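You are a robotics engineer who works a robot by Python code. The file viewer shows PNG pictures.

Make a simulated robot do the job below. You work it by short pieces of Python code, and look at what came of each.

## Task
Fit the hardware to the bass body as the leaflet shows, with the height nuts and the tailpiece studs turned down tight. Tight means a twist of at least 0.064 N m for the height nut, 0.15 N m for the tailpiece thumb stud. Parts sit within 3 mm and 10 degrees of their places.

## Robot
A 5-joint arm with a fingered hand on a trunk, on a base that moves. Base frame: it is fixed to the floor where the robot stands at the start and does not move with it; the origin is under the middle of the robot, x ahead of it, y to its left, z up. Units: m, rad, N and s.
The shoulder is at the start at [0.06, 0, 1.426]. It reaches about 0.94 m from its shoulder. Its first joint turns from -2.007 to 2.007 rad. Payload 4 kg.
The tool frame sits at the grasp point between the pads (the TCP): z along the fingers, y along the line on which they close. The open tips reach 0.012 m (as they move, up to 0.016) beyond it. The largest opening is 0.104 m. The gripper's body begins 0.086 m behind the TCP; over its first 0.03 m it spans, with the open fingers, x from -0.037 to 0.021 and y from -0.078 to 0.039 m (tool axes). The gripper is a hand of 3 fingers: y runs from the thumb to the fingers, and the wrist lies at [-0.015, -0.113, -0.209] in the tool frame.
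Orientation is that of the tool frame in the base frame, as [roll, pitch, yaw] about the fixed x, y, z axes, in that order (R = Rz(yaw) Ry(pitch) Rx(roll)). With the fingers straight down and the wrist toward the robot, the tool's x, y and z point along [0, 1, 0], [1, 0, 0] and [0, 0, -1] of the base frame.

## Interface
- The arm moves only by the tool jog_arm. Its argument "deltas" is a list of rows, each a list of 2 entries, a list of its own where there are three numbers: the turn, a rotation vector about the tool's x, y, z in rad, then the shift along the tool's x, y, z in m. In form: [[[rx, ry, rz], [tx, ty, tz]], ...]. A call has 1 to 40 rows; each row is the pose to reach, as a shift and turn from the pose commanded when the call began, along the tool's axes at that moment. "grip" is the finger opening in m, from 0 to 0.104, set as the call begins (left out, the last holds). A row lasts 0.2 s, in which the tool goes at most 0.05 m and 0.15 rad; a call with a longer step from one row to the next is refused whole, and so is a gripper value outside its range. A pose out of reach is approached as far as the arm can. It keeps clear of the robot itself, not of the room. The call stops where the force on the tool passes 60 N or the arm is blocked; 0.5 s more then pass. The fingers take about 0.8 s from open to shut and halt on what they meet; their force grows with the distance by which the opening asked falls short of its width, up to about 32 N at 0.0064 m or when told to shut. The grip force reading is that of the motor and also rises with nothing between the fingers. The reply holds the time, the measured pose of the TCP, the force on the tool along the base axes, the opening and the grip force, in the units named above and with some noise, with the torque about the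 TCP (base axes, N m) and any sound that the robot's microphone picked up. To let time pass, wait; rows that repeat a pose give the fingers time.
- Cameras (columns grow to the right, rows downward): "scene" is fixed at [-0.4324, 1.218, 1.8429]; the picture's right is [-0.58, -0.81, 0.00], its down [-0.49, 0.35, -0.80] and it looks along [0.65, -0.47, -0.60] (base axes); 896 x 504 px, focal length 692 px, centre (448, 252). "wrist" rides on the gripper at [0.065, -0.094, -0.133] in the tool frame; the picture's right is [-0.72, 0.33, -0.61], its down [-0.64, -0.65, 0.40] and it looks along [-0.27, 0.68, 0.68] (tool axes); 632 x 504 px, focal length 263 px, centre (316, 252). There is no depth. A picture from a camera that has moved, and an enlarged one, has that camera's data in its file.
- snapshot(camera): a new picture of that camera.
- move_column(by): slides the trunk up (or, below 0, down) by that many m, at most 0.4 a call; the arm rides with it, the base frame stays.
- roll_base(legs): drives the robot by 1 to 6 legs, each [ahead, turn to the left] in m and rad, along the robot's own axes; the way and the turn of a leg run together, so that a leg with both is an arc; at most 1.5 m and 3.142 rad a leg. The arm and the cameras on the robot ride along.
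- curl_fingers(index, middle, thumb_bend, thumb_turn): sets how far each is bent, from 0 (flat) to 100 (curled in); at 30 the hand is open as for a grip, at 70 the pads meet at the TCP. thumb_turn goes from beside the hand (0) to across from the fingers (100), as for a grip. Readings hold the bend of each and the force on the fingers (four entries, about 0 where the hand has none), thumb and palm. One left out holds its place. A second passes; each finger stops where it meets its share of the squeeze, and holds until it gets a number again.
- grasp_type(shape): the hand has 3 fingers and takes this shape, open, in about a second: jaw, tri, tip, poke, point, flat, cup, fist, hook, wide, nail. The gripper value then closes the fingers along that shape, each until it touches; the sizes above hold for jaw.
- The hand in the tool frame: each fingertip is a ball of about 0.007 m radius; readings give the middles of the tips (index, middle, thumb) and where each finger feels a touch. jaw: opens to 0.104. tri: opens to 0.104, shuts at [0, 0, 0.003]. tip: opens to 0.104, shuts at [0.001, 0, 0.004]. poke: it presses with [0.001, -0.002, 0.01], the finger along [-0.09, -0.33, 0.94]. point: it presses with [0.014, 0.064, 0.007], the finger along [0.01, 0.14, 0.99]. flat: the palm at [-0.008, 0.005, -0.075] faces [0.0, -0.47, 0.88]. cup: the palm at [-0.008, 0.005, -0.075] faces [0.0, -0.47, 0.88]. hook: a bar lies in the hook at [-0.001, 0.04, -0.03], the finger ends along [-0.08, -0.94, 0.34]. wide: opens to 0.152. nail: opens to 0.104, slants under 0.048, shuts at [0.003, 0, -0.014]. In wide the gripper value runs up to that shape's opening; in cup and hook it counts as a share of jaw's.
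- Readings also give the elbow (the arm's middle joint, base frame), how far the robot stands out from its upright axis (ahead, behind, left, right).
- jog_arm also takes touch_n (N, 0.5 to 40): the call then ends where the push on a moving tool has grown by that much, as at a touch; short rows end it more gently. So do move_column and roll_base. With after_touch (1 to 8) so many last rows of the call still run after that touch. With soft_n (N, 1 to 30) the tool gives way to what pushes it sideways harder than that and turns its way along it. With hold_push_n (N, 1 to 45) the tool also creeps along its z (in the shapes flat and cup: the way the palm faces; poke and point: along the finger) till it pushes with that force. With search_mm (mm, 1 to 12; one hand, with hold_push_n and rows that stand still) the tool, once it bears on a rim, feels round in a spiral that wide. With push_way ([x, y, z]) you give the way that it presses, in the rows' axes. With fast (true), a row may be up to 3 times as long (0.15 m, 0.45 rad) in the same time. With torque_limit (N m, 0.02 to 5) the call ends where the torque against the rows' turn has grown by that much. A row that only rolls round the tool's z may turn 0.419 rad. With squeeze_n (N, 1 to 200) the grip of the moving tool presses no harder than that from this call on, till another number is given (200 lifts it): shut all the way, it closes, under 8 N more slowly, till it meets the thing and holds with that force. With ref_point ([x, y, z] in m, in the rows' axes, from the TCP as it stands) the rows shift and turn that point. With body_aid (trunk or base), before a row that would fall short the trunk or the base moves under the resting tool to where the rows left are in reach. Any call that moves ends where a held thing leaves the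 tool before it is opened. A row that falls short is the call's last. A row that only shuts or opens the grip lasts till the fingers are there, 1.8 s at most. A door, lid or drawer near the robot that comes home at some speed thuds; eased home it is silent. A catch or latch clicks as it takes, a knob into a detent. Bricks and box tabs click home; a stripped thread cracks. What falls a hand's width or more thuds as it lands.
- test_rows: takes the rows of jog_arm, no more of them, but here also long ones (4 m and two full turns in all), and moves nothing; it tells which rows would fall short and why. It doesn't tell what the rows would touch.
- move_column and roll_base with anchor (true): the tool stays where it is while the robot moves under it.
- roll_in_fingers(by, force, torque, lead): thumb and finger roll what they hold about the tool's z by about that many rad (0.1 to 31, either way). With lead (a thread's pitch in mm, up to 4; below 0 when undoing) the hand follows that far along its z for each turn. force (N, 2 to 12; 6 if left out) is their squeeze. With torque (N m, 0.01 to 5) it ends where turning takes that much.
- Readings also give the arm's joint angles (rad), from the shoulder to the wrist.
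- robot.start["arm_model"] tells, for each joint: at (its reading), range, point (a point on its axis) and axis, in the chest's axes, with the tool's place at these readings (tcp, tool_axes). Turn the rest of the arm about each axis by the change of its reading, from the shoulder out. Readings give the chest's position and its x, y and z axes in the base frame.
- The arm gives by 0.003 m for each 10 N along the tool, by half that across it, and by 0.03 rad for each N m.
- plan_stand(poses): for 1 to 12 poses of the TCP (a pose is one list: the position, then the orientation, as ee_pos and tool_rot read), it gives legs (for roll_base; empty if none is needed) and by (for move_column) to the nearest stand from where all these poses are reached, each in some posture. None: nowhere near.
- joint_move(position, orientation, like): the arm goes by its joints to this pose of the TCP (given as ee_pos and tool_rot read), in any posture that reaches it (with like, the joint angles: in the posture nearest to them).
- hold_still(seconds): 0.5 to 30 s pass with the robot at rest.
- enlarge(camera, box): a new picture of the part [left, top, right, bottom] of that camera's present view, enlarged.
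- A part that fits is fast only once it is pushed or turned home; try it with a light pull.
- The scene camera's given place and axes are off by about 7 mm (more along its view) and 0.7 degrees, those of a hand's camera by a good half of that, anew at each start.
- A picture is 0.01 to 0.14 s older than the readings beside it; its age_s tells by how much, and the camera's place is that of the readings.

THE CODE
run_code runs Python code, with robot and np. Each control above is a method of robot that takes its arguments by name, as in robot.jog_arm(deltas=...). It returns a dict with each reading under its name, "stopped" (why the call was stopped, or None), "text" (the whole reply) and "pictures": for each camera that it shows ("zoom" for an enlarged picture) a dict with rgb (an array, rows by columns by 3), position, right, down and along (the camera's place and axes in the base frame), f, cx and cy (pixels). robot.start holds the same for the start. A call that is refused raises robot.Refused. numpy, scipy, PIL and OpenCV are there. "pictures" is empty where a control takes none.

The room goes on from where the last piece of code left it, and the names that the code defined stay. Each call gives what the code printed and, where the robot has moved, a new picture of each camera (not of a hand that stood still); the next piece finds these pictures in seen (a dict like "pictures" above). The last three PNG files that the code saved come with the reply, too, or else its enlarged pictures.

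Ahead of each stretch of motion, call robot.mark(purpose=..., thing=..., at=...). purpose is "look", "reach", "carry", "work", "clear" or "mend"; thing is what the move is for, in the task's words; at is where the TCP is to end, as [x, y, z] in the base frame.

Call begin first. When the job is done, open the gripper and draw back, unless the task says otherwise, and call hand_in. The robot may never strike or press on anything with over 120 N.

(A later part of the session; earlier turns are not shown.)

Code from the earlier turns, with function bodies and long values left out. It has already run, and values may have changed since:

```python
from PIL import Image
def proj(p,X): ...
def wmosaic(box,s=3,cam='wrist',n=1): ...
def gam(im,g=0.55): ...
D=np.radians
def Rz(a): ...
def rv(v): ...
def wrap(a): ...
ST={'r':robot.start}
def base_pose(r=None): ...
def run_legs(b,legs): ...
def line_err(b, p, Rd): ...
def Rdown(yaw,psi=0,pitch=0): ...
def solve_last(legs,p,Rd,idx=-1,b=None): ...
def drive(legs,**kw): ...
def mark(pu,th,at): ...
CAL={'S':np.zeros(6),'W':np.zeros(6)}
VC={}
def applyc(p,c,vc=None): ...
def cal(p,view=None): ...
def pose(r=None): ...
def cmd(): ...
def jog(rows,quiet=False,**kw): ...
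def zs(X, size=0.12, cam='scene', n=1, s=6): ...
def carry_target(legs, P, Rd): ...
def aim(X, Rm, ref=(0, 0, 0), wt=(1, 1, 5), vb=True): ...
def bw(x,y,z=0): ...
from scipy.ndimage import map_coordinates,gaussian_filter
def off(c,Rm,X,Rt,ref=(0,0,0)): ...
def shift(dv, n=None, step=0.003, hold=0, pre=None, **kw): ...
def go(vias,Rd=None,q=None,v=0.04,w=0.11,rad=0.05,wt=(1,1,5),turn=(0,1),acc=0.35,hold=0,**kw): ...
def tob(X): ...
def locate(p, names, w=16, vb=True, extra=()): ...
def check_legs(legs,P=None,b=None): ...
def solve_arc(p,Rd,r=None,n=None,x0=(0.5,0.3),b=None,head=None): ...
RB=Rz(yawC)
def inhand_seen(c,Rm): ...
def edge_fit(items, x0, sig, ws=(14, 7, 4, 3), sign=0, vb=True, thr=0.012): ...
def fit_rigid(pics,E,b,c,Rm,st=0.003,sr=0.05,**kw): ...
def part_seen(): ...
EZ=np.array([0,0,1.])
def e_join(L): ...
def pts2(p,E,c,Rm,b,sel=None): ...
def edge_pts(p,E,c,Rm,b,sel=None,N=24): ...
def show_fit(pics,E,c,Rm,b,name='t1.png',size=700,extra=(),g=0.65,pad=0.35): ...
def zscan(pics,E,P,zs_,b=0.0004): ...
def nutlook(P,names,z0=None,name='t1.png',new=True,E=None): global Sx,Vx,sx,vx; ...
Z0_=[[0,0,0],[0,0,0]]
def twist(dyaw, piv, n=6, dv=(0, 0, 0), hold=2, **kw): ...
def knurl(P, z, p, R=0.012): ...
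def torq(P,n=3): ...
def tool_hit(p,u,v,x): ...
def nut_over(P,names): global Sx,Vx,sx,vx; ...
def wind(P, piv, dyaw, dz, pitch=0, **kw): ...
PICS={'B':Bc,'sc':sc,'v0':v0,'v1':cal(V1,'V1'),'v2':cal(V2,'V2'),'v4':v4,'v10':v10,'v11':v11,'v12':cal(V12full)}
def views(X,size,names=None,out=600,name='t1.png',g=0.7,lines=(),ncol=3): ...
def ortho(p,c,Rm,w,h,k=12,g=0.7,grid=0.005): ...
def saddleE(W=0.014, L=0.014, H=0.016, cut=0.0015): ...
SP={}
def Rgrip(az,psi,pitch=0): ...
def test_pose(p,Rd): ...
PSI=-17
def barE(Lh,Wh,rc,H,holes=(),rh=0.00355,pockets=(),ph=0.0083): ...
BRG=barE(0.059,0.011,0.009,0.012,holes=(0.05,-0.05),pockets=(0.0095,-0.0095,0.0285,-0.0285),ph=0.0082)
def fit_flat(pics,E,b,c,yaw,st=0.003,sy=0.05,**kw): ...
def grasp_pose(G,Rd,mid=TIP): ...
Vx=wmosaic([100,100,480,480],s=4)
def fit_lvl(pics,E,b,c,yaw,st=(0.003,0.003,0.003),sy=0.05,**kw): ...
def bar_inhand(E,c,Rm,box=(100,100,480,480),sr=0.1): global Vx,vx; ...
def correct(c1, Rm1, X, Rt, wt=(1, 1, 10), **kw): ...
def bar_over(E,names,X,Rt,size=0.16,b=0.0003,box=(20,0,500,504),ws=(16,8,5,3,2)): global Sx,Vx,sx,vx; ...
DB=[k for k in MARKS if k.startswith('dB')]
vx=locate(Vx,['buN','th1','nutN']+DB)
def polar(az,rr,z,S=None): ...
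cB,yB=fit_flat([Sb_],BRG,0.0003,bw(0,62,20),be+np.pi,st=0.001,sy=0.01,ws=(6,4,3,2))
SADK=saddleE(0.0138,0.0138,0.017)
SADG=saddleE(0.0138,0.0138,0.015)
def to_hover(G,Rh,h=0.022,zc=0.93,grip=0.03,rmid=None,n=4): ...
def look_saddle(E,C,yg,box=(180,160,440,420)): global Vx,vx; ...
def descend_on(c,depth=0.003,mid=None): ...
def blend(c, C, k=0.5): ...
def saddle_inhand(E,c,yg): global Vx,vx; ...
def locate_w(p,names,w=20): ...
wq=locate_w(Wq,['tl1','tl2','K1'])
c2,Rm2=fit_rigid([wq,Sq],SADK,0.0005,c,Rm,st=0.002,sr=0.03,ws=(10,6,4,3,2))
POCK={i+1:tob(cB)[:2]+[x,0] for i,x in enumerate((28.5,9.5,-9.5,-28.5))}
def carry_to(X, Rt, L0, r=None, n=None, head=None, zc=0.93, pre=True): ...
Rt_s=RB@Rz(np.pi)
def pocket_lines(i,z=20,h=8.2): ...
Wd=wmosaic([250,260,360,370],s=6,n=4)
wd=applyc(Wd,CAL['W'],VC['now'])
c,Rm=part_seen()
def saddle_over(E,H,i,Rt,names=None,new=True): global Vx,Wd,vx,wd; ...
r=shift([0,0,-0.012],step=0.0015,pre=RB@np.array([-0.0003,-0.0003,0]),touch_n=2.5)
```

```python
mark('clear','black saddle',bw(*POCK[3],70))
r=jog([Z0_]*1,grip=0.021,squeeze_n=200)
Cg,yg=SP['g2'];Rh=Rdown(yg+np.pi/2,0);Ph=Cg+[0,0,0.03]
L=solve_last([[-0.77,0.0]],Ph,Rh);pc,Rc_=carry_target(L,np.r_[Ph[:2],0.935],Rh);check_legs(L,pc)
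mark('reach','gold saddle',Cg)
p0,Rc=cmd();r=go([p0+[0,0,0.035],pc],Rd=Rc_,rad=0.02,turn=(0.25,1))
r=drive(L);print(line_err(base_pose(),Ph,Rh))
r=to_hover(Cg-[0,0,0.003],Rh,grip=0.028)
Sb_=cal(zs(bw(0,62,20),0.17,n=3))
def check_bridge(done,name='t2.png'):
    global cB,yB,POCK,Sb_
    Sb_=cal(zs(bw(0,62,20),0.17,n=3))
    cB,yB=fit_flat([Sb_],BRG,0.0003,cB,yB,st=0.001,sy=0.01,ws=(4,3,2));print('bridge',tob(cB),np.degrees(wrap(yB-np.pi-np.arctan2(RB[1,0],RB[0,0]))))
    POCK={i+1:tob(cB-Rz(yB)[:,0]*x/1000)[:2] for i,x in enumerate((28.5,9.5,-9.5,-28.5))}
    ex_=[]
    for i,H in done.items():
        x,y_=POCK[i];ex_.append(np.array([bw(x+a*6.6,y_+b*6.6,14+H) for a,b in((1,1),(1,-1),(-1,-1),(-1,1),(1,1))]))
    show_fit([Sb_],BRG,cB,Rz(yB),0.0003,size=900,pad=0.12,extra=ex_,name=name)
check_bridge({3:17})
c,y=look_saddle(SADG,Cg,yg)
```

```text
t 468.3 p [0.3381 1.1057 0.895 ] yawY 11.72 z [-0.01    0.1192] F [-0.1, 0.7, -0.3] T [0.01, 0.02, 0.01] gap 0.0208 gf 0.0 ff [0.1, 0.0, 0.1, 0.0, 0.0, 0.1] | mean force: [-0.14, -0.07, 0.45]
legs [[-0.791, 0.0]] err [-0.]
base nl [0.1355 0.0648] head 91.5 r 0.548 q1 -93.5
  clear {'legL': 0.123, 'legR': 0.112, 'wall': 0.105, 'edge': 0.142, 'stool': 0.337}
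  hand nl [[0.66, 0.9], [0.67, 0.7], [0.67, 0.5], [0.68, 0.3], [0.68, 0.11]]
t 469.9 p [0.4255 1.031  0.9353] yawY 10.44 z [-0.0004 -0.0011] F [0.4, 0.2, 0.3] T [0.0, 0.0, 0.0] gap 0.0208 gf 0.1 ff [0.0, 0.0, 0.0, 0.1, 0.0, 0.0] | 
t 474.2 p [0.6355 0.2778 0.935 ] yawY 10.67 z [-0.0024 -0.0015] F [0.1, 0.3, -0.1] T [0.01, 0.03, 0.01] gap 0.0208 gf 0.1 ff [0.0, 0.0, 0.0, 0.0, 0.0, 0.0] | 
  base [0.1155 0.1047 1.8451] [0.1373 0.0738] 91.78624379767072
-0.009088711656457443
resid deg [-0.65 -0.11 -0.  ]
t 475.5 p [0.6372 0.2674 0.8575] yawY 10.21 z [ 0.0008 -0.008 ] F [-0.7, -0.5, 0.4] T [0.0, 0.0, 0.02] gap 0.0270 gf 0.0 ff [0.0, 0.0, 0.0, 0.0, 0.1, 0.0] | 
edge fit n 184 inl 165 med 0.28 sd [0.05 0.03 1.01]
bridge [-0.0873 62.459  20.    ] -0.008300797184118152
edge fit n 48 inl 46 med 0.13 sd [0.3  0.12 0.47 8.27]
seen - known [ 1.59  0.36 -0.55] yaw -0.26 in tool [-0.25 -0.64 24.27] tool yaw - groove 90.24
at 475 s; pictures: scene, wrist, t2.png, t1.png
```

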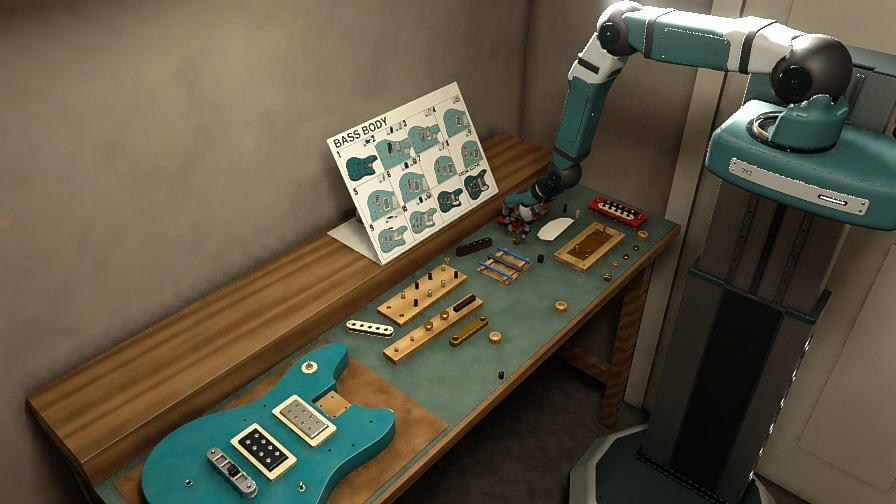

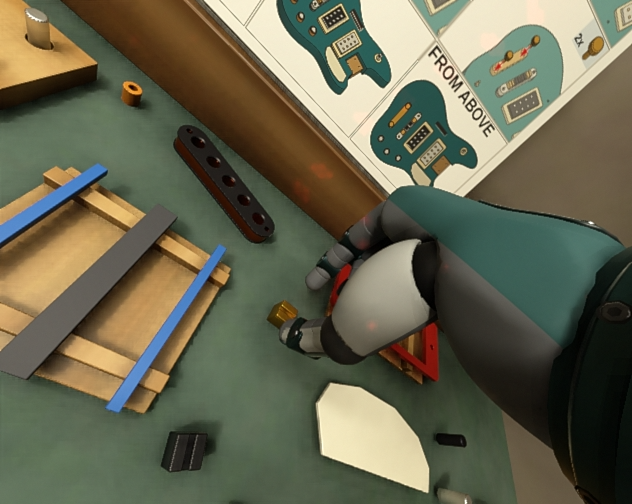

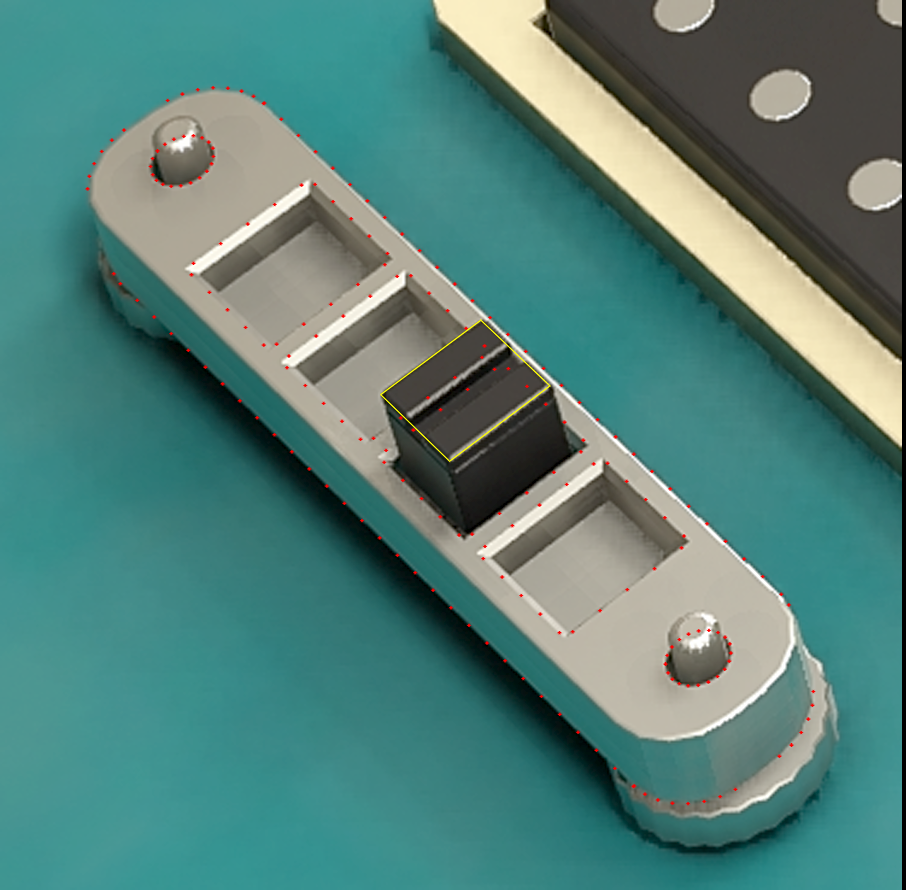

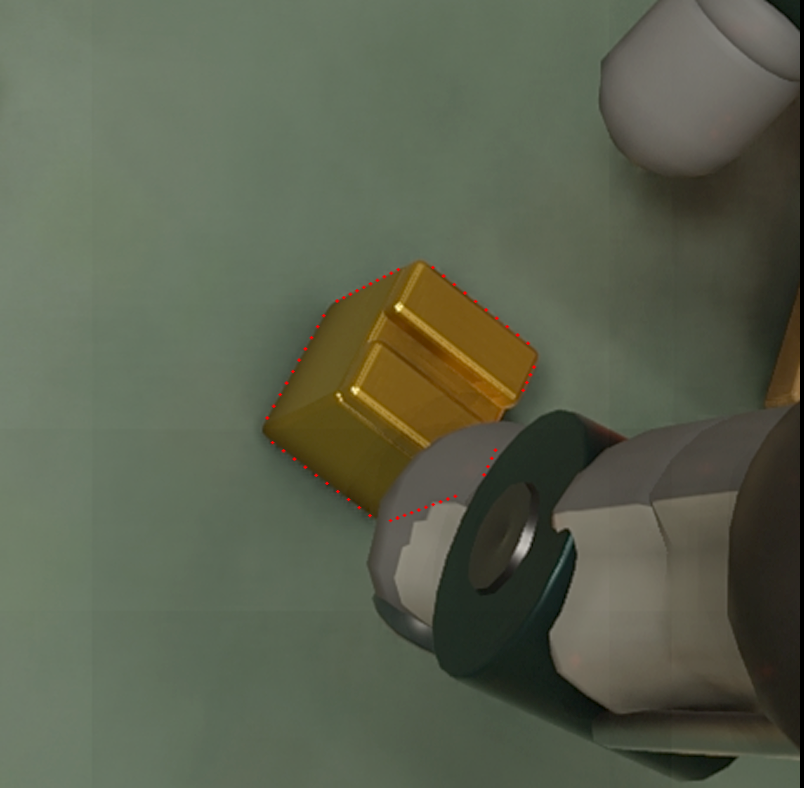

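```python
V15=wmosaic([0,200,560,504],s=5);PICS['v15']=cal(V15)
LF=wmosaic([260,0,620,200],s=6,n=2);Image.fromarray(LF['rgb']).rotate(130,expand=True,resample=Image.BICUBIC).crop((300,300,2200,2100)).save('t2.png')
cc=blend(c,Cg);r=descend_on(cc,depth=0.0026)
r=jog([Z0_]*4,grip=0.0,squeeze_n=8);print(r['fingertips'])
mark('carry','gold saddle',bw(*POCK[1],30))
r=shift([0,0,0.022],n=3)
c1,Rm1=saddle_inhand(SADG,cc+[0,0,0.022],y)
```

```text
descend [ -0.01  -0.61 -22.89]
t 476.7 p [0.6376 0.2681 0.8353] yawY 10.21 z [ 0.0008 -0.008 ] F [0.0, 0.1, 0.3] T [0.01, 0.03, -0.01] gap 0.0270 gf 0.1 ff [0.0, 0.0, 0.0, 0.0, 0.0, 0.1] | 
t 478.8 p [0.6376 0.2682 0.8353] yawY 10.21 z [ 0.0008 -0.008 ] F [-0.9, 0.5, 0.4] T [-0.03, 0.0, 0.02] gap 0.0099 gf 8.0 ff [7.3, 0.0, 0.0, 0.0, 7.3, 0.0] | mean force: [0.02, 0.01, 0.13] / touch: [[0.0011, 0.0075, 0.0042], -, [-0.0002, -0.0073, 0.0035]]
[[0.0005, 0.0119, 0.004], [-0.0084, -0.0028, -0.0575], [-0.0002, -0.0125, 0.0028]]
t 479.7 p [0.6385 0.2668 0.8573] yawY 10.21 z [ 0.0033 -0.0096] F [0.1, 0.5, -1.0] T [0.0, -0.01, 0.01] gap 0.0099 gf 8.4 ff [7.3, 0.0, 0.0, 0.1, 7.3, 0.0] | touch: [[0.0009, 0.0069, 0.0038], -, [-0.0004, -0.007, 0.003]]
edge fit n 30 inl 22 med 0.34 sd [ 0.94  0.39  1.15 15.7  21.32 23.25]
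in hand (seen) mm [-1.03  2.18 11.45] [-21.69  37.17 172.18] lag mm [ 1.28 -0.98 -0.35]
tilt deg [-23.0055  14.7588]
at 480 s; pictures: scene, wrist, t2.png, t1.png
```

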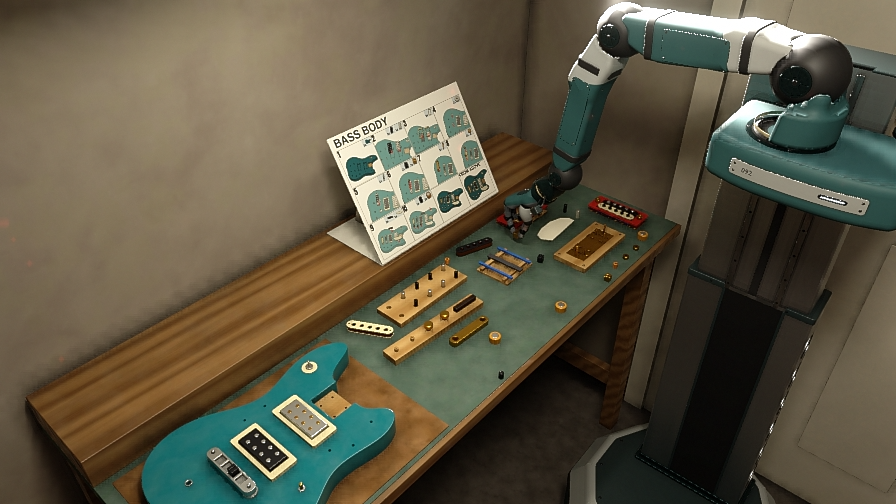

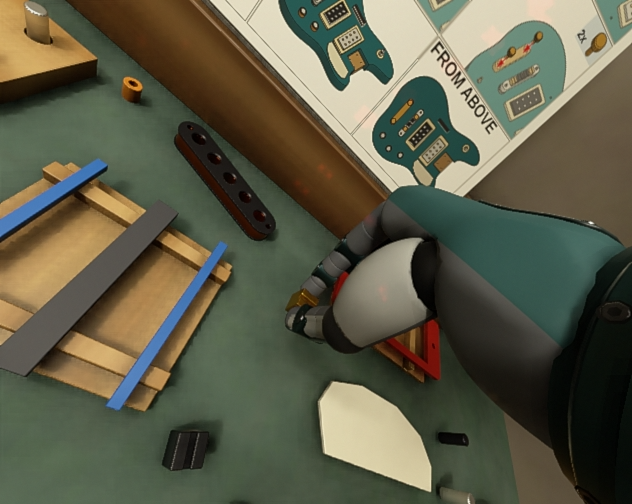

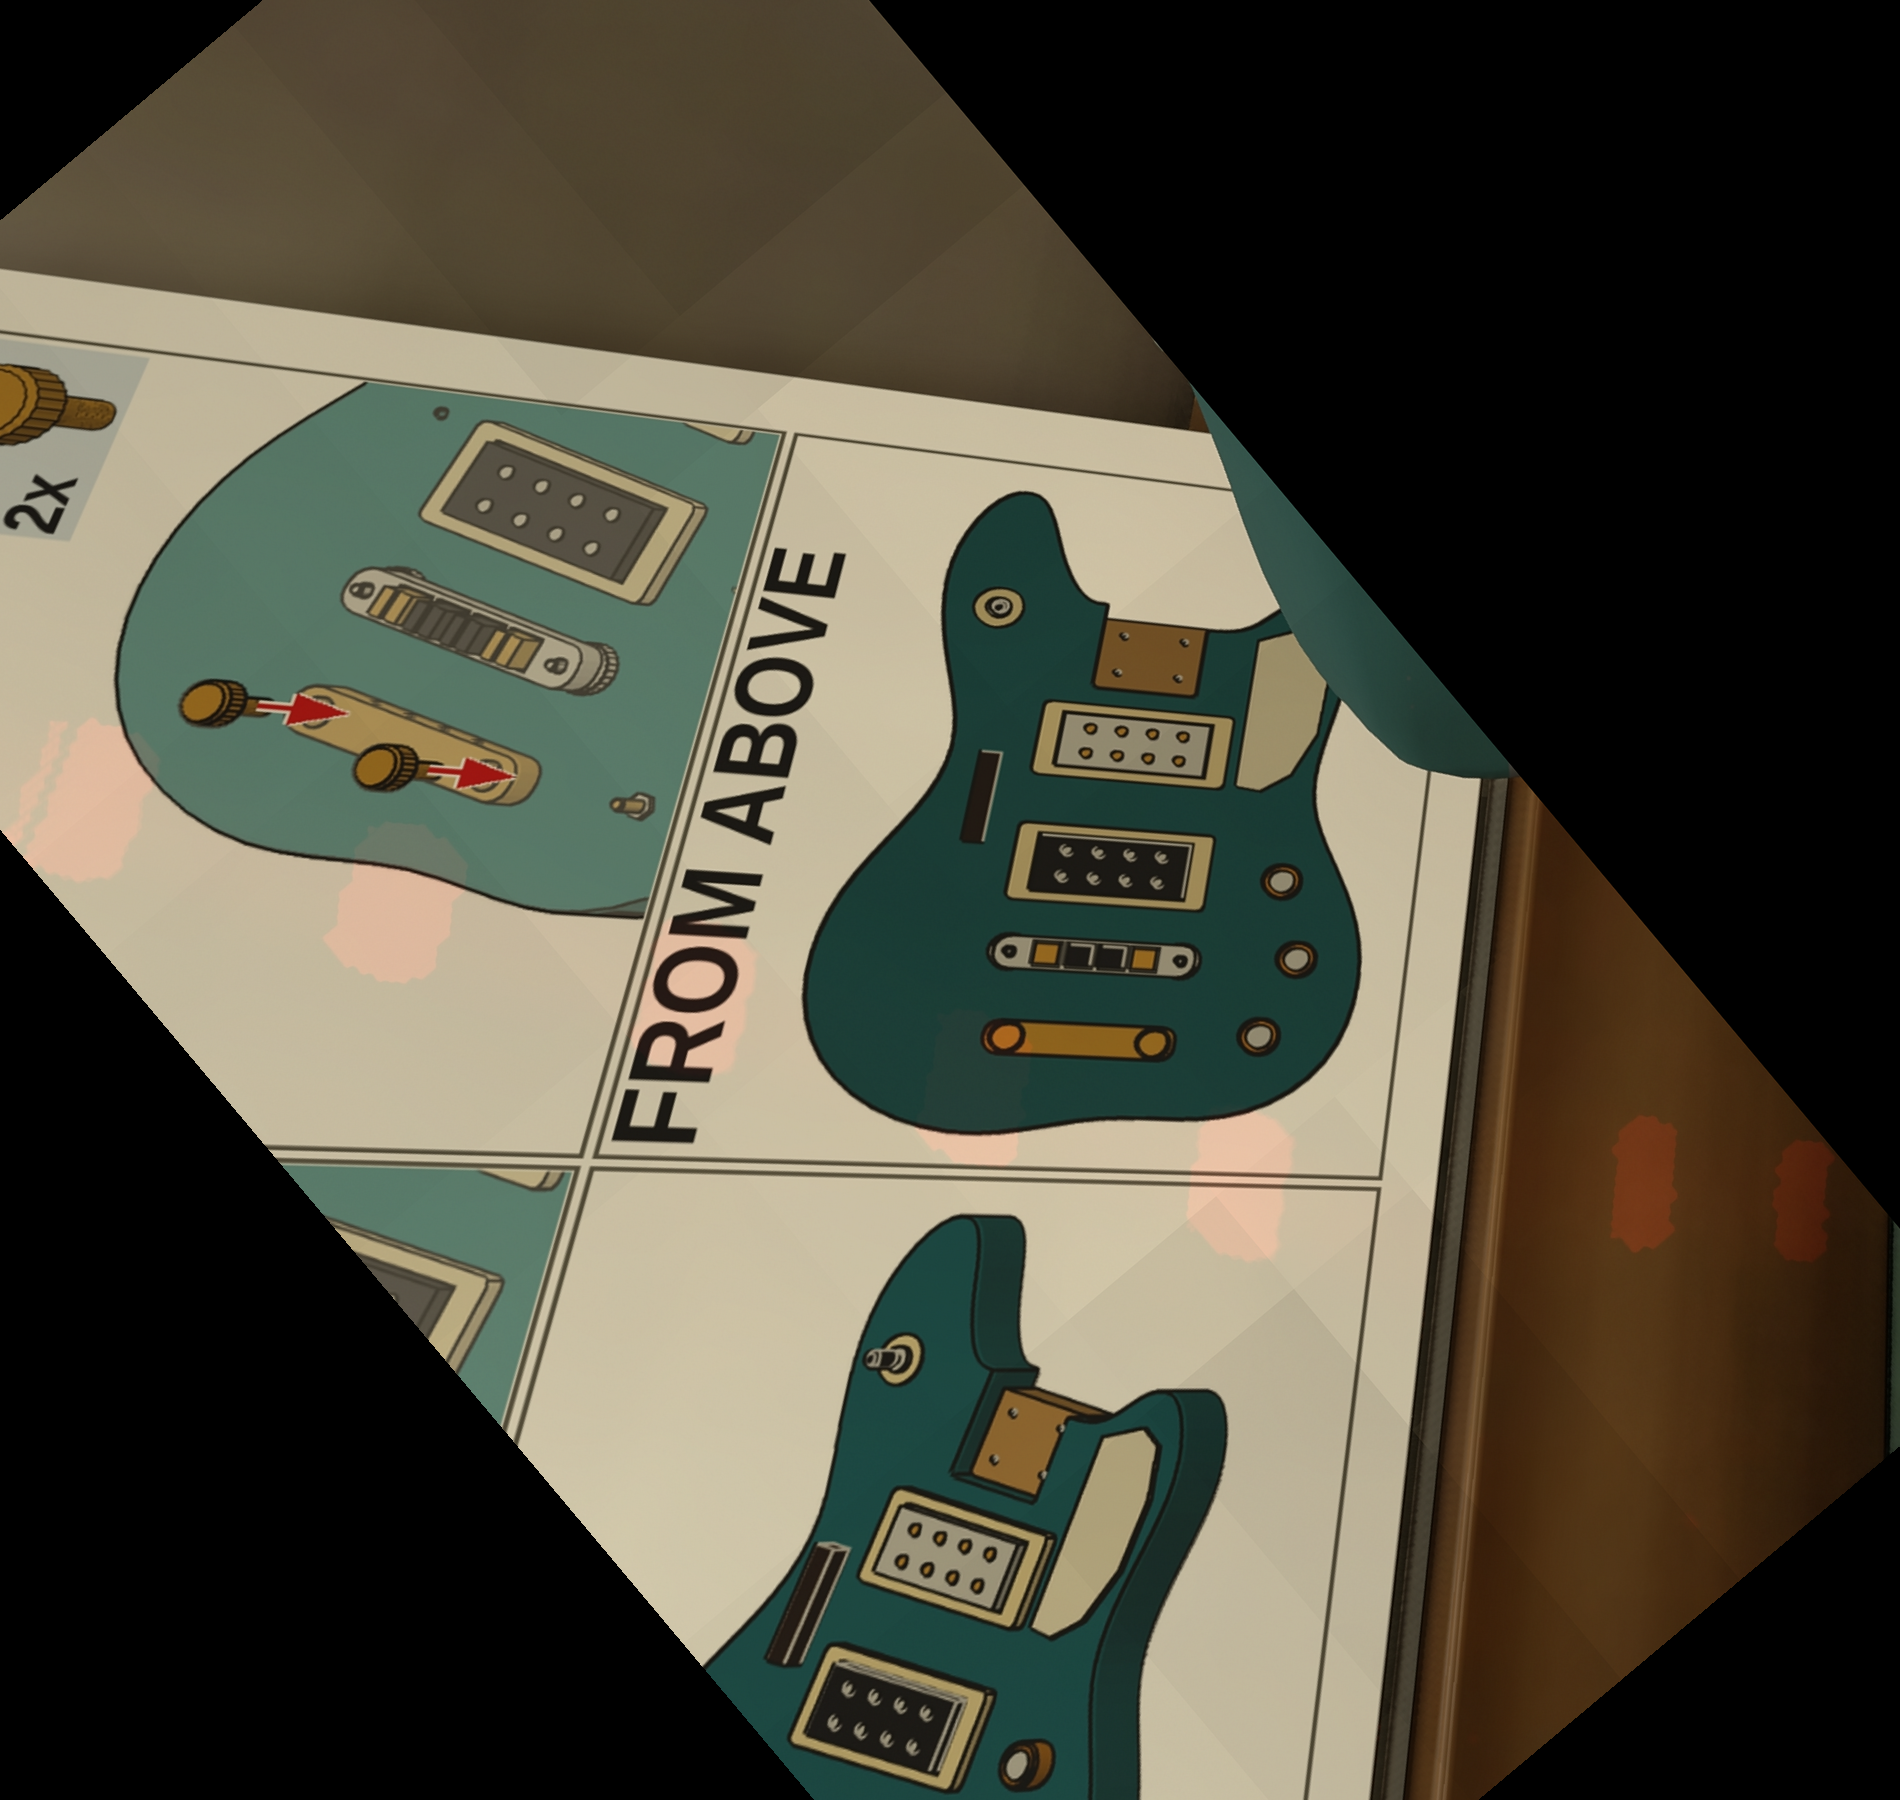

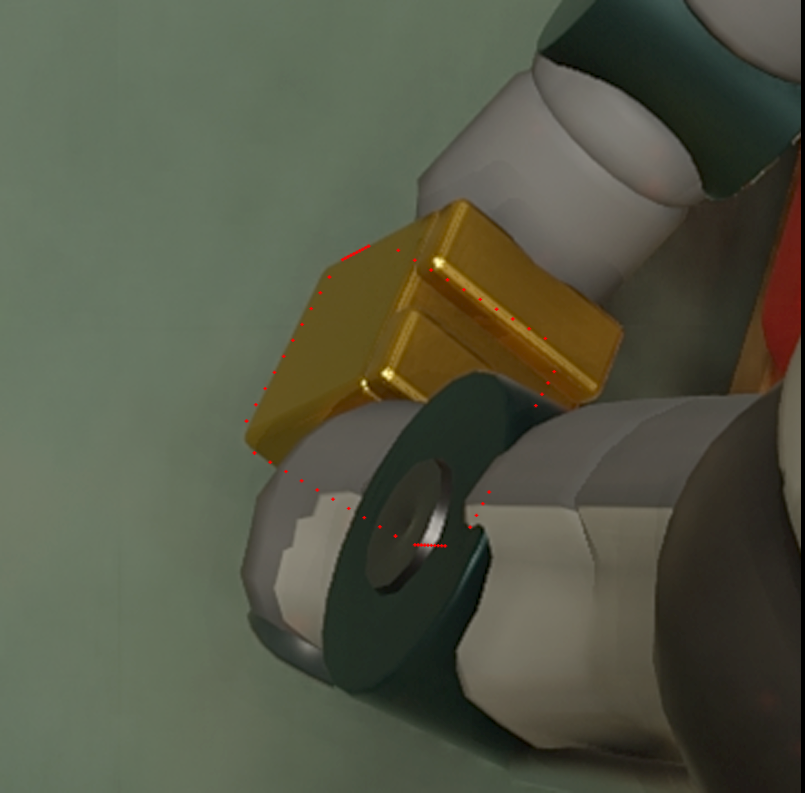

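```python
def coarse(p,E,c,Rm,b,w=0.003,st=0.00015):
    # best shift across the view ray, by edge strength
    v=c-p['position'];v/=np.linalg.norm(v);a=np.cross(v,EZ);a/=np.linalg.norm(a);bb=np.cross(v,a)
    im=gaussian_filter((p['rgb']/255.)**0.6,(1.2,1.2,0));uv,nn,sel=edge_pts(p,E,c,Rm,b)
    da=(proj(p,c+a*0.001)-proj(p,c))/0.001;db=(proj(p,c+bb*0.001)-proj(p,c))/0.001
    g=np.arange(-w,w+1e-9,st);A_,B_=np.meshgrid(g,g);U=uv[None,None]+A_[...,None,None]*da+B_[...,None,None]*db
    f=lambda U,i: map_coordinates(im[...,i],[U[...,1]-.5,U[...,0]-.5],order=1)
    G=np.sqrt(sum((f(U+nn,i)-f(U-nn,i))**2 for i in range(3)));s=np.sqrt(G).mean(-1);i=np.unravel_index(s.argmax(),s.shape)
    return c+a*A_[i]+bb*B_[i]
def saddle_inhand(E,yg,new=True):
    global Vx,vx
    if new: Vx=wmosaic([230,230,400,400],s=6,n=3)
    vx=cal(Vx);VC['now']=np.zeros(6);pp,RR=pose()
    Rm=Rz(yg-np.pi/2);c=coarse(vx,E,pp+RR@np.array([0,0.0005,0.001]),Rm,0.0005)
    c,Rm=fit_rigid([vx],E,0.0005,c,Rm,st=0.001,sr=0.02,ws=(6,4,3,2));inhand_seen(c,Rm);print('tilt deg',np.degrees(Rm[2,:2]))
    show_fit([vx],E,c,Rm,0.0005,size=700,pad=0.6);return c,Rm
c1,Rm1=saddle_inhand(SADG,y)
def ih_y(yv):
    t,Q=ST['ih'];cam=np.array([0.065,-0.094,-0.133]);ST['ih']=(t+(cam-t)*(yv-t[1])/(cam[1]-t[1]),Q);print('in hand',np.round(ST['ih'][0]*1000,2))
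```

```text
edge fit n 33 inl 33 med 0.18 sd [ 0.39  0.2   0.44  9.94 14.04 10.66]
in hand (seen) mm [-0.49  1.24  0.83] [  0.9    0.15 179.45] lag mm [ 1.28 -0.98 -0.35]
tilt deg [-0.2082  0.1003]
at 480 s; pictures: t1.png
```

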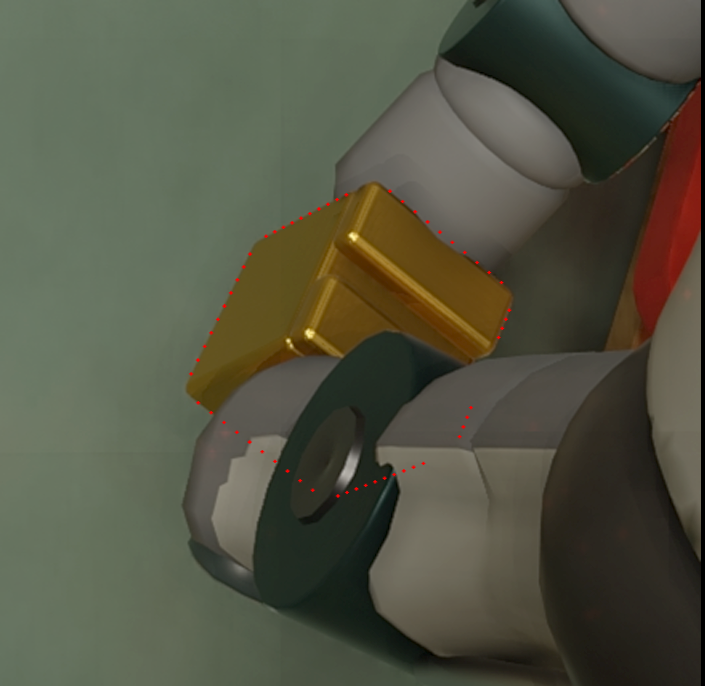

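```python
ih_y(0.0007)
X1=bw(*POCK[1],20+15+3);t,Q=ST['ih'];Rp_=Rt_s@Q.T;Pp=X1-Rp_@t
L=solve_last([[0.85,0.0]],Pp,Rp_);pc,Rc_=carry_target(L,np.r_[Pp[:2],0.935],Rp_);check_legs(L,pc);p0,Rc=cmd()
r=go([p0+[0,0,0.04],pc],Rd=Rc_,rad=0.03,turn=(0.2,1))
r=drive(L);print(line_err(base_pose(),Pp,Rp_))
p,q=aim(X1,Rt_s,wt=(1,1,3))
r=go([p+[0,0,0.012],p],q=q,rad=0.008,v=0.02)
c1,Rm1=saddle_over(SADG,15,1,Rt_s)
```

```text
in hand [-0.12  0.7   0.07]
legs [[0.858, 0.0]] err [0.]
base nl [0.1114 0.9305] head 91.8 r 0.521 q1 -91.5
  clear {'legL': 0.088, 'legR': 0.115, 'wall': 0.113, 'edge': 0.139, 'stool': 0.279}
  hand nl [[0.66, 0.14], [0.65, 0.35], [0.64, 0.56], [0.64, 0.78], [0.63, 0.99]]
t 481.3 p [0.6053 0.2888 0.9354] yawY 13.42 z [ 0.0039 -0.0094] F [0.1, -0.4, -0.4] T [-0.02, 0.02, 0.03] gap 0.0099 gf 8.0 ff [7.2, 0.0, 0.0, 0.0, 7.3, 0.1] | touch: [[0.0013, 0.0077, 0.004], -, [-0.0005, -0.0071, 0.0025]]
t 485.7 p [0.3761 1.1081 0.9366] yawY 13.13 z [ 0.0019 -0.0108] F [0.5, 0.2, 0.6] T [-0.02, -0.04, 0.0] gap 0.0099 gf 7.5 ff [7.4, 0.0, 0.0, 0.1, 7.3, 0.0] | touch: [[0.0009, 0.0074, 0.0039], -, [-0.0003, -0.0069, 0.0026]]
  base [-0.1128  0.9263  1.839 ] [0.1135 0.9262] 91.43446791023185
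0.0042660516481408395
aim [0.3732 1.1154 0.9024] resid deg [0.3  0.07 0.02]
t 486.9 p [0.3733 1.1141 0.9021] yawY 13.71 z [ 0.0029 -0.0096] F [-0.4, -0.1, -0.6] T [0.0, 0.01, -0.02] gap 0.0099 gf 8.0 ff [7.3, 0.0, 0.0, 0.0, 7.2, 0.0] | touch: [[0.001, 0.0071, 0.0041], -, [-0.0006, -0.0066, 0.0029]]
by hand: off mm (body axes) [ 0.25 -1.16  2.02] deg [ 0.1  -0.04  0.35]
edge fit n 31 inl 29 med 0.29 sd [0.08 0.07 7.34 7.79 8.63]
seen: off mm (body axes) [ 0.26 -1.12  2.01] deg [ 0.19 -0.13  0.36]
bottom [ 0.29 -1.07  2.01]
at 487 s; pictures: scene, wrist, t1.png
```

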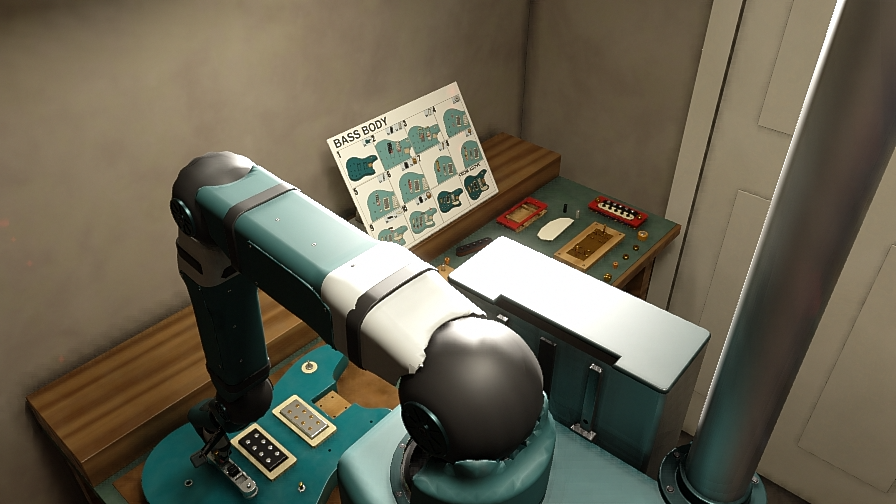

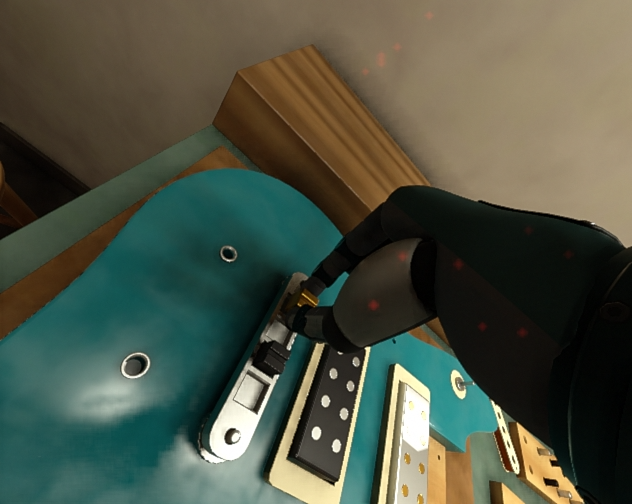

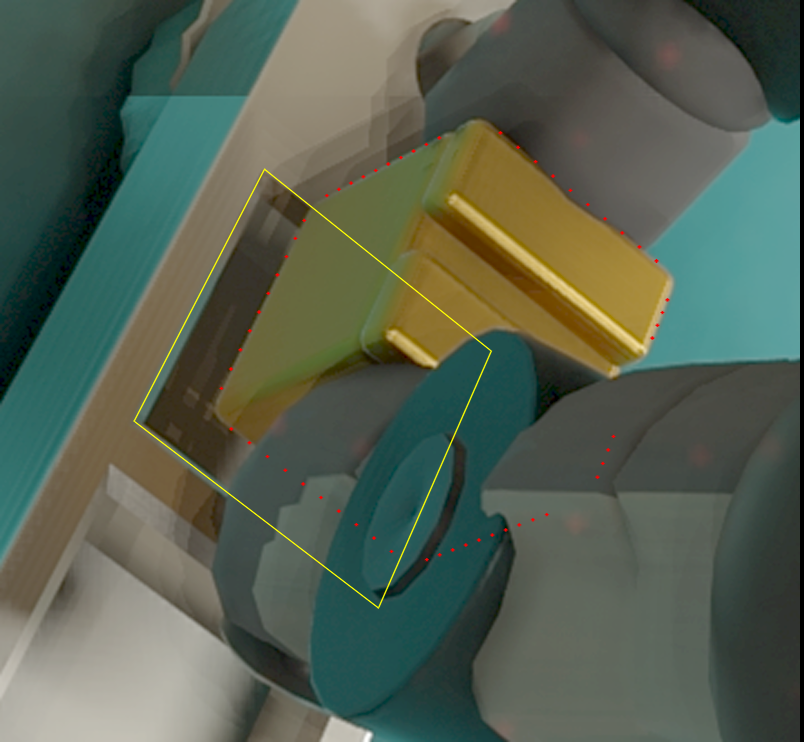

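```python
r=shift([0,0,-0.0005],n=1,pre=RB@np.array([-0.0003,0.00105,0]))
r=shift([0,0,-0.009],step=0.0015,touch_n=2.5);print(r['fingertips'])
c1,Rm1=saddle_over(SADG,15,1,Rt_s)
```

```text
t 487.3 p [0.3728 1.1146 0.9018] yawY 13.71 z [ 0.0025 -0.0076] F [-0.9, 0.0, 0.3] T [0.01, -0.02, -0.03] gap 0.0099 gf 7.9 ff [7.2, 0.2, 0.0, 0.1, 7.3, 0.1] | touch: [[0.0011, 0.0066, 0.0038], -, [-0.0002, -0.0069, 0.003]]
t 488.9 p [0.374  1.1159 0.8967] yawY 13.76 z [ 0.002  -0.0057] F [0.1, 0.5, 1.1] T [0.05, -0.01, 0.0] gap 0.0088 gf 8.1 ff [6.6, 0.1, 0.0, 0.0, 5.8, 0.0] STOPPED: stopped in row 5: the force on the tool changed by as much as was asked; the commanded pose now lies on the row's line, as far along as the tool got | touch: [[0.0007, 0.0065, 0.0038], -, [0.0002, -0.0068, 0.0021]] / stopped in row 5: the force on the tool changed by as much as was asked; the commanded pose now lies on the row's line, as far along as the tool got
[[0.0006, 0.0097, 0.0034], [-0.0092, -0.0026, -0.0593], [0.001, -0.0093, 0.0022]]
by hand: off mm (body axes) [ 0.4   0.33 -2.66] deg [ 0.19 -0.03  0.41]
edge fit n 26 inl 24 med 0.14 sd [0.09 0.09 9.05 8.31 9.88]
seen: off mm (body axes) [ 0.3   0.57 -2.85] deg [-0.16  0.13  0.07]
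bottom [ 0.27  0.53 -2.85]
at 489 s; pictures: scene, wrist, t1.png
```

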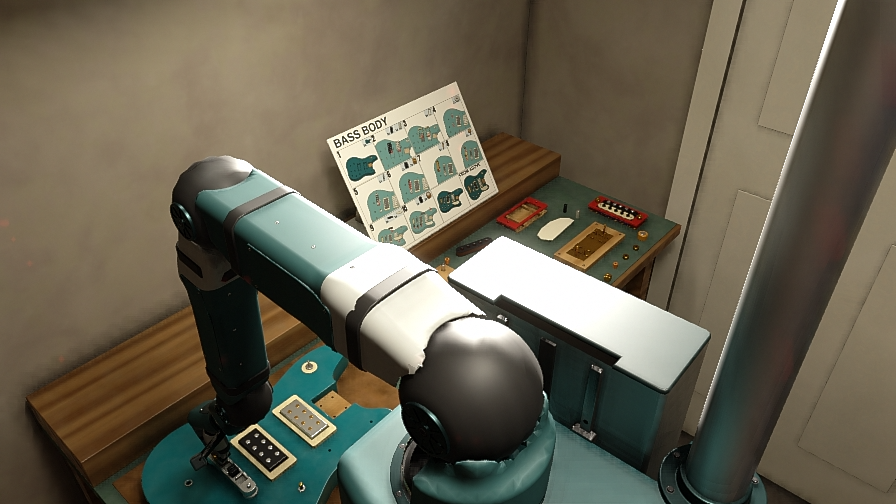

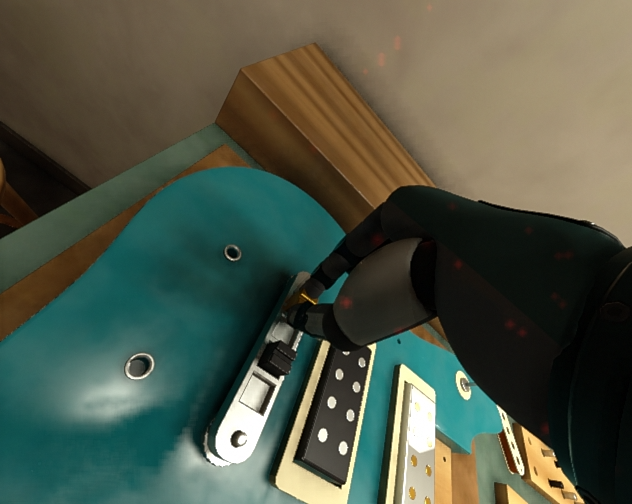

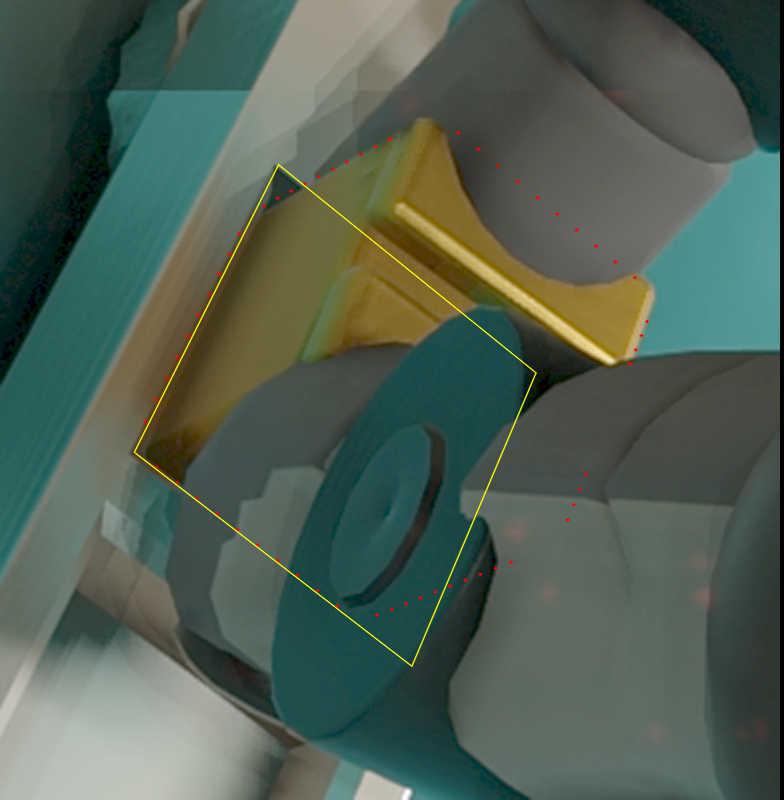

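```python
mark('clear','gold saddle',bw(*POCK[1],70))
r=jog([Z0_]*1,grip=0.018,squeeze_n=200);print(r['fingertips'])
Wd=wmosaic([250,260,360,370],s=6,n=4);Vx=wmosaic([20,60,520,504],s=4);vx=locate(Vx,['buN','buF']+DB[:4],vb=False);wd=applyc(Wd,CAL['W'],VC['now'])
show_fit([wd],SADG,bw(*POCK[1],29),Rt_s,0.0005,extra=[pocket_lines(1)],size=800,pad=0.25,g=0.5)
```

```text
t 489.9 p [0.3741 1.1159 0.8966] yawY 13.76 z [ 0.002  -0.0057] F [-0.5, -0.6, 0.6] T [0.0, 0.02, -0.01] gap 0.0172 gf 0.0 ff [0.4, 0.0, 0.0, 0.0, 0.0, 0.1] | mean force: [-0.38, 0.05, 0.73] / touch: [[0.004, 0.0142, 0.0113], -, -]
[[0.001, 0.0133, 0.0026], [-0.0092, -0.0026, -0.0593], [0.0, -0.0137, 0.002]]
at 490 s; pictures: scene, wrist, t1.png
```

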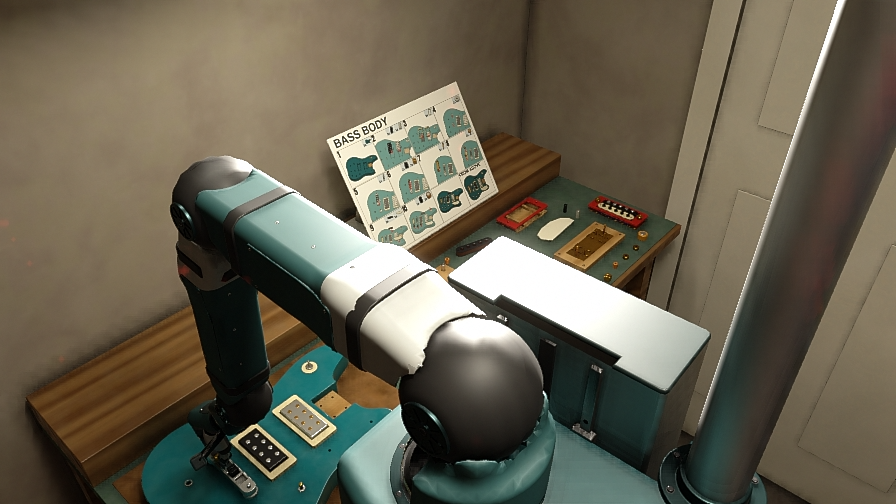

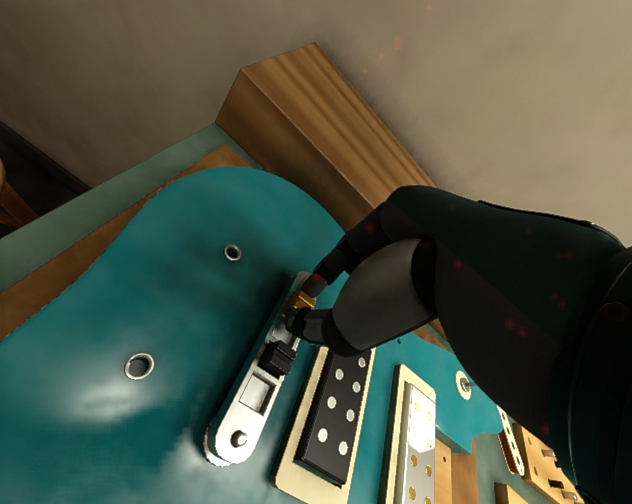

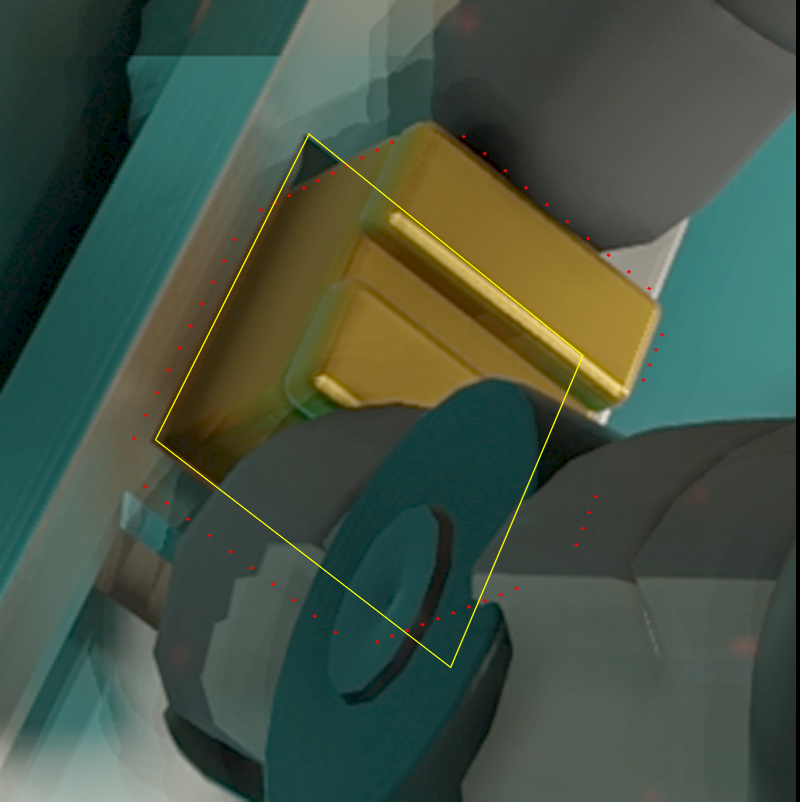

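```python
Cb,yg=SP['b2'];Rh=Rdown(yg,D(PSI));Ph=Cb+[0,0,0.03]
L=solve_last([[-0.8,0.0]],Ph,Rh);pc,Rc_=carry_target(L,np.r_[Ph[:2],0.935],Rh);check_legs(L,pc)
b1_=run_legs(base_pose(),L);Rp=Rgrip(90,PSI);L2=solve_arc(bw(*POCK[2],40),Rp,r=0.635,x0=(0.35,-1.2),b=b1_);check_legs(L2,b=b1_)
mark('reach','black saddle',Cb)
p0,Rc=cmd();r=go([p0+[0,0,0.035],pc],Rd=Rc_,rad=0.02,turn=(0.2,1))
r=drive(L);print(line_err(base_pose(),Ph,Rh))
r=to_hover(Cb-[0,0,0.004],Rh,grip=0.028)
check_bridge({3:17,1:15})
c,y=look_saddle(SADK,Cb,yg)
```

```text
legs [[-0.832, 0.0]] err [-0.]
base nl [0.1343 0.0924] head 91.4 r 0.462 q1 -94.8
  clear {'legL': 0.089, 'legR': 0.131, 'wall': 0.132, 'edge': 0.143, 'stool': 0.283}
  hand nl [[0.57, 0.96], [0.58, 0.75], [0.58, 0.54], [0.59, 0.33], [0.59, 0.13]]
legs [[0.367, -1.221]] [0. 0.]
base nl [0.3246 0.3796] head 21.5 r 0.635 q1 47.1
  clear {'legL': 0.433, 'legR': 0.131, 'wall': 0.132, 'edge': 0.091, 'stool': 0.683}
t 491.7 p [0.3256 1.0667 0.9359] yawY 32.06 z [ 0.1599 -0.2474] F [1.0, 0.5, 0.0] T [0.04, 0.0, -0.01] gap 0.0168 gf 0.0 ff [0.0, 0.0, 0.1, 0.0, 0.1, 0.0] | 
t 495.9 p [0.5423 0.274  0.9369] yawY 31.72 z [ 0.1574 -0.2467] F [0.0, -0.6, 0.0] T [0.0, 0.02, -0.01] gap 0.0168 gf 0.0 ff [0.1, 0.1, 0.0, 0.1, 0.1, 0.1] | 
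  base [0.1023 0.134  1.8322] [0.1316 0.1054] 91.04400611030586
-0.012941746491030082
resid deg [-1.06 -0.17 -0.  ]
t 497.1 p [0.5483 0.2677 0.8585] yawY 32.23 z [ 0.1569 -0.2685] F [0.0, 0.3, -0.4] T [-0.01, 0.01, -0.03] gap 0.0256 gf 0.0 ff [0.0, 0.0, 0.0, 0.2, 0.0, 0.1] | 
edge fit n 192 inl 172 med 0.28 sd [0.05 0.03 1.  ]
bridge [-0.0916 62.5279 20.    ] 0.06981473795690073
edge fit n 57 inl 57 med 0.07 sd [0.27 0.08 0.28 7.9 ]
seen - known [ 2.42  0.55 -0.71] yaw 0.43 in tool [ 4.38 -0.82 23.89] tool yaw - groove -0.26
at 497 s; pictures: scene, wrist, t2.png, t1.png
```

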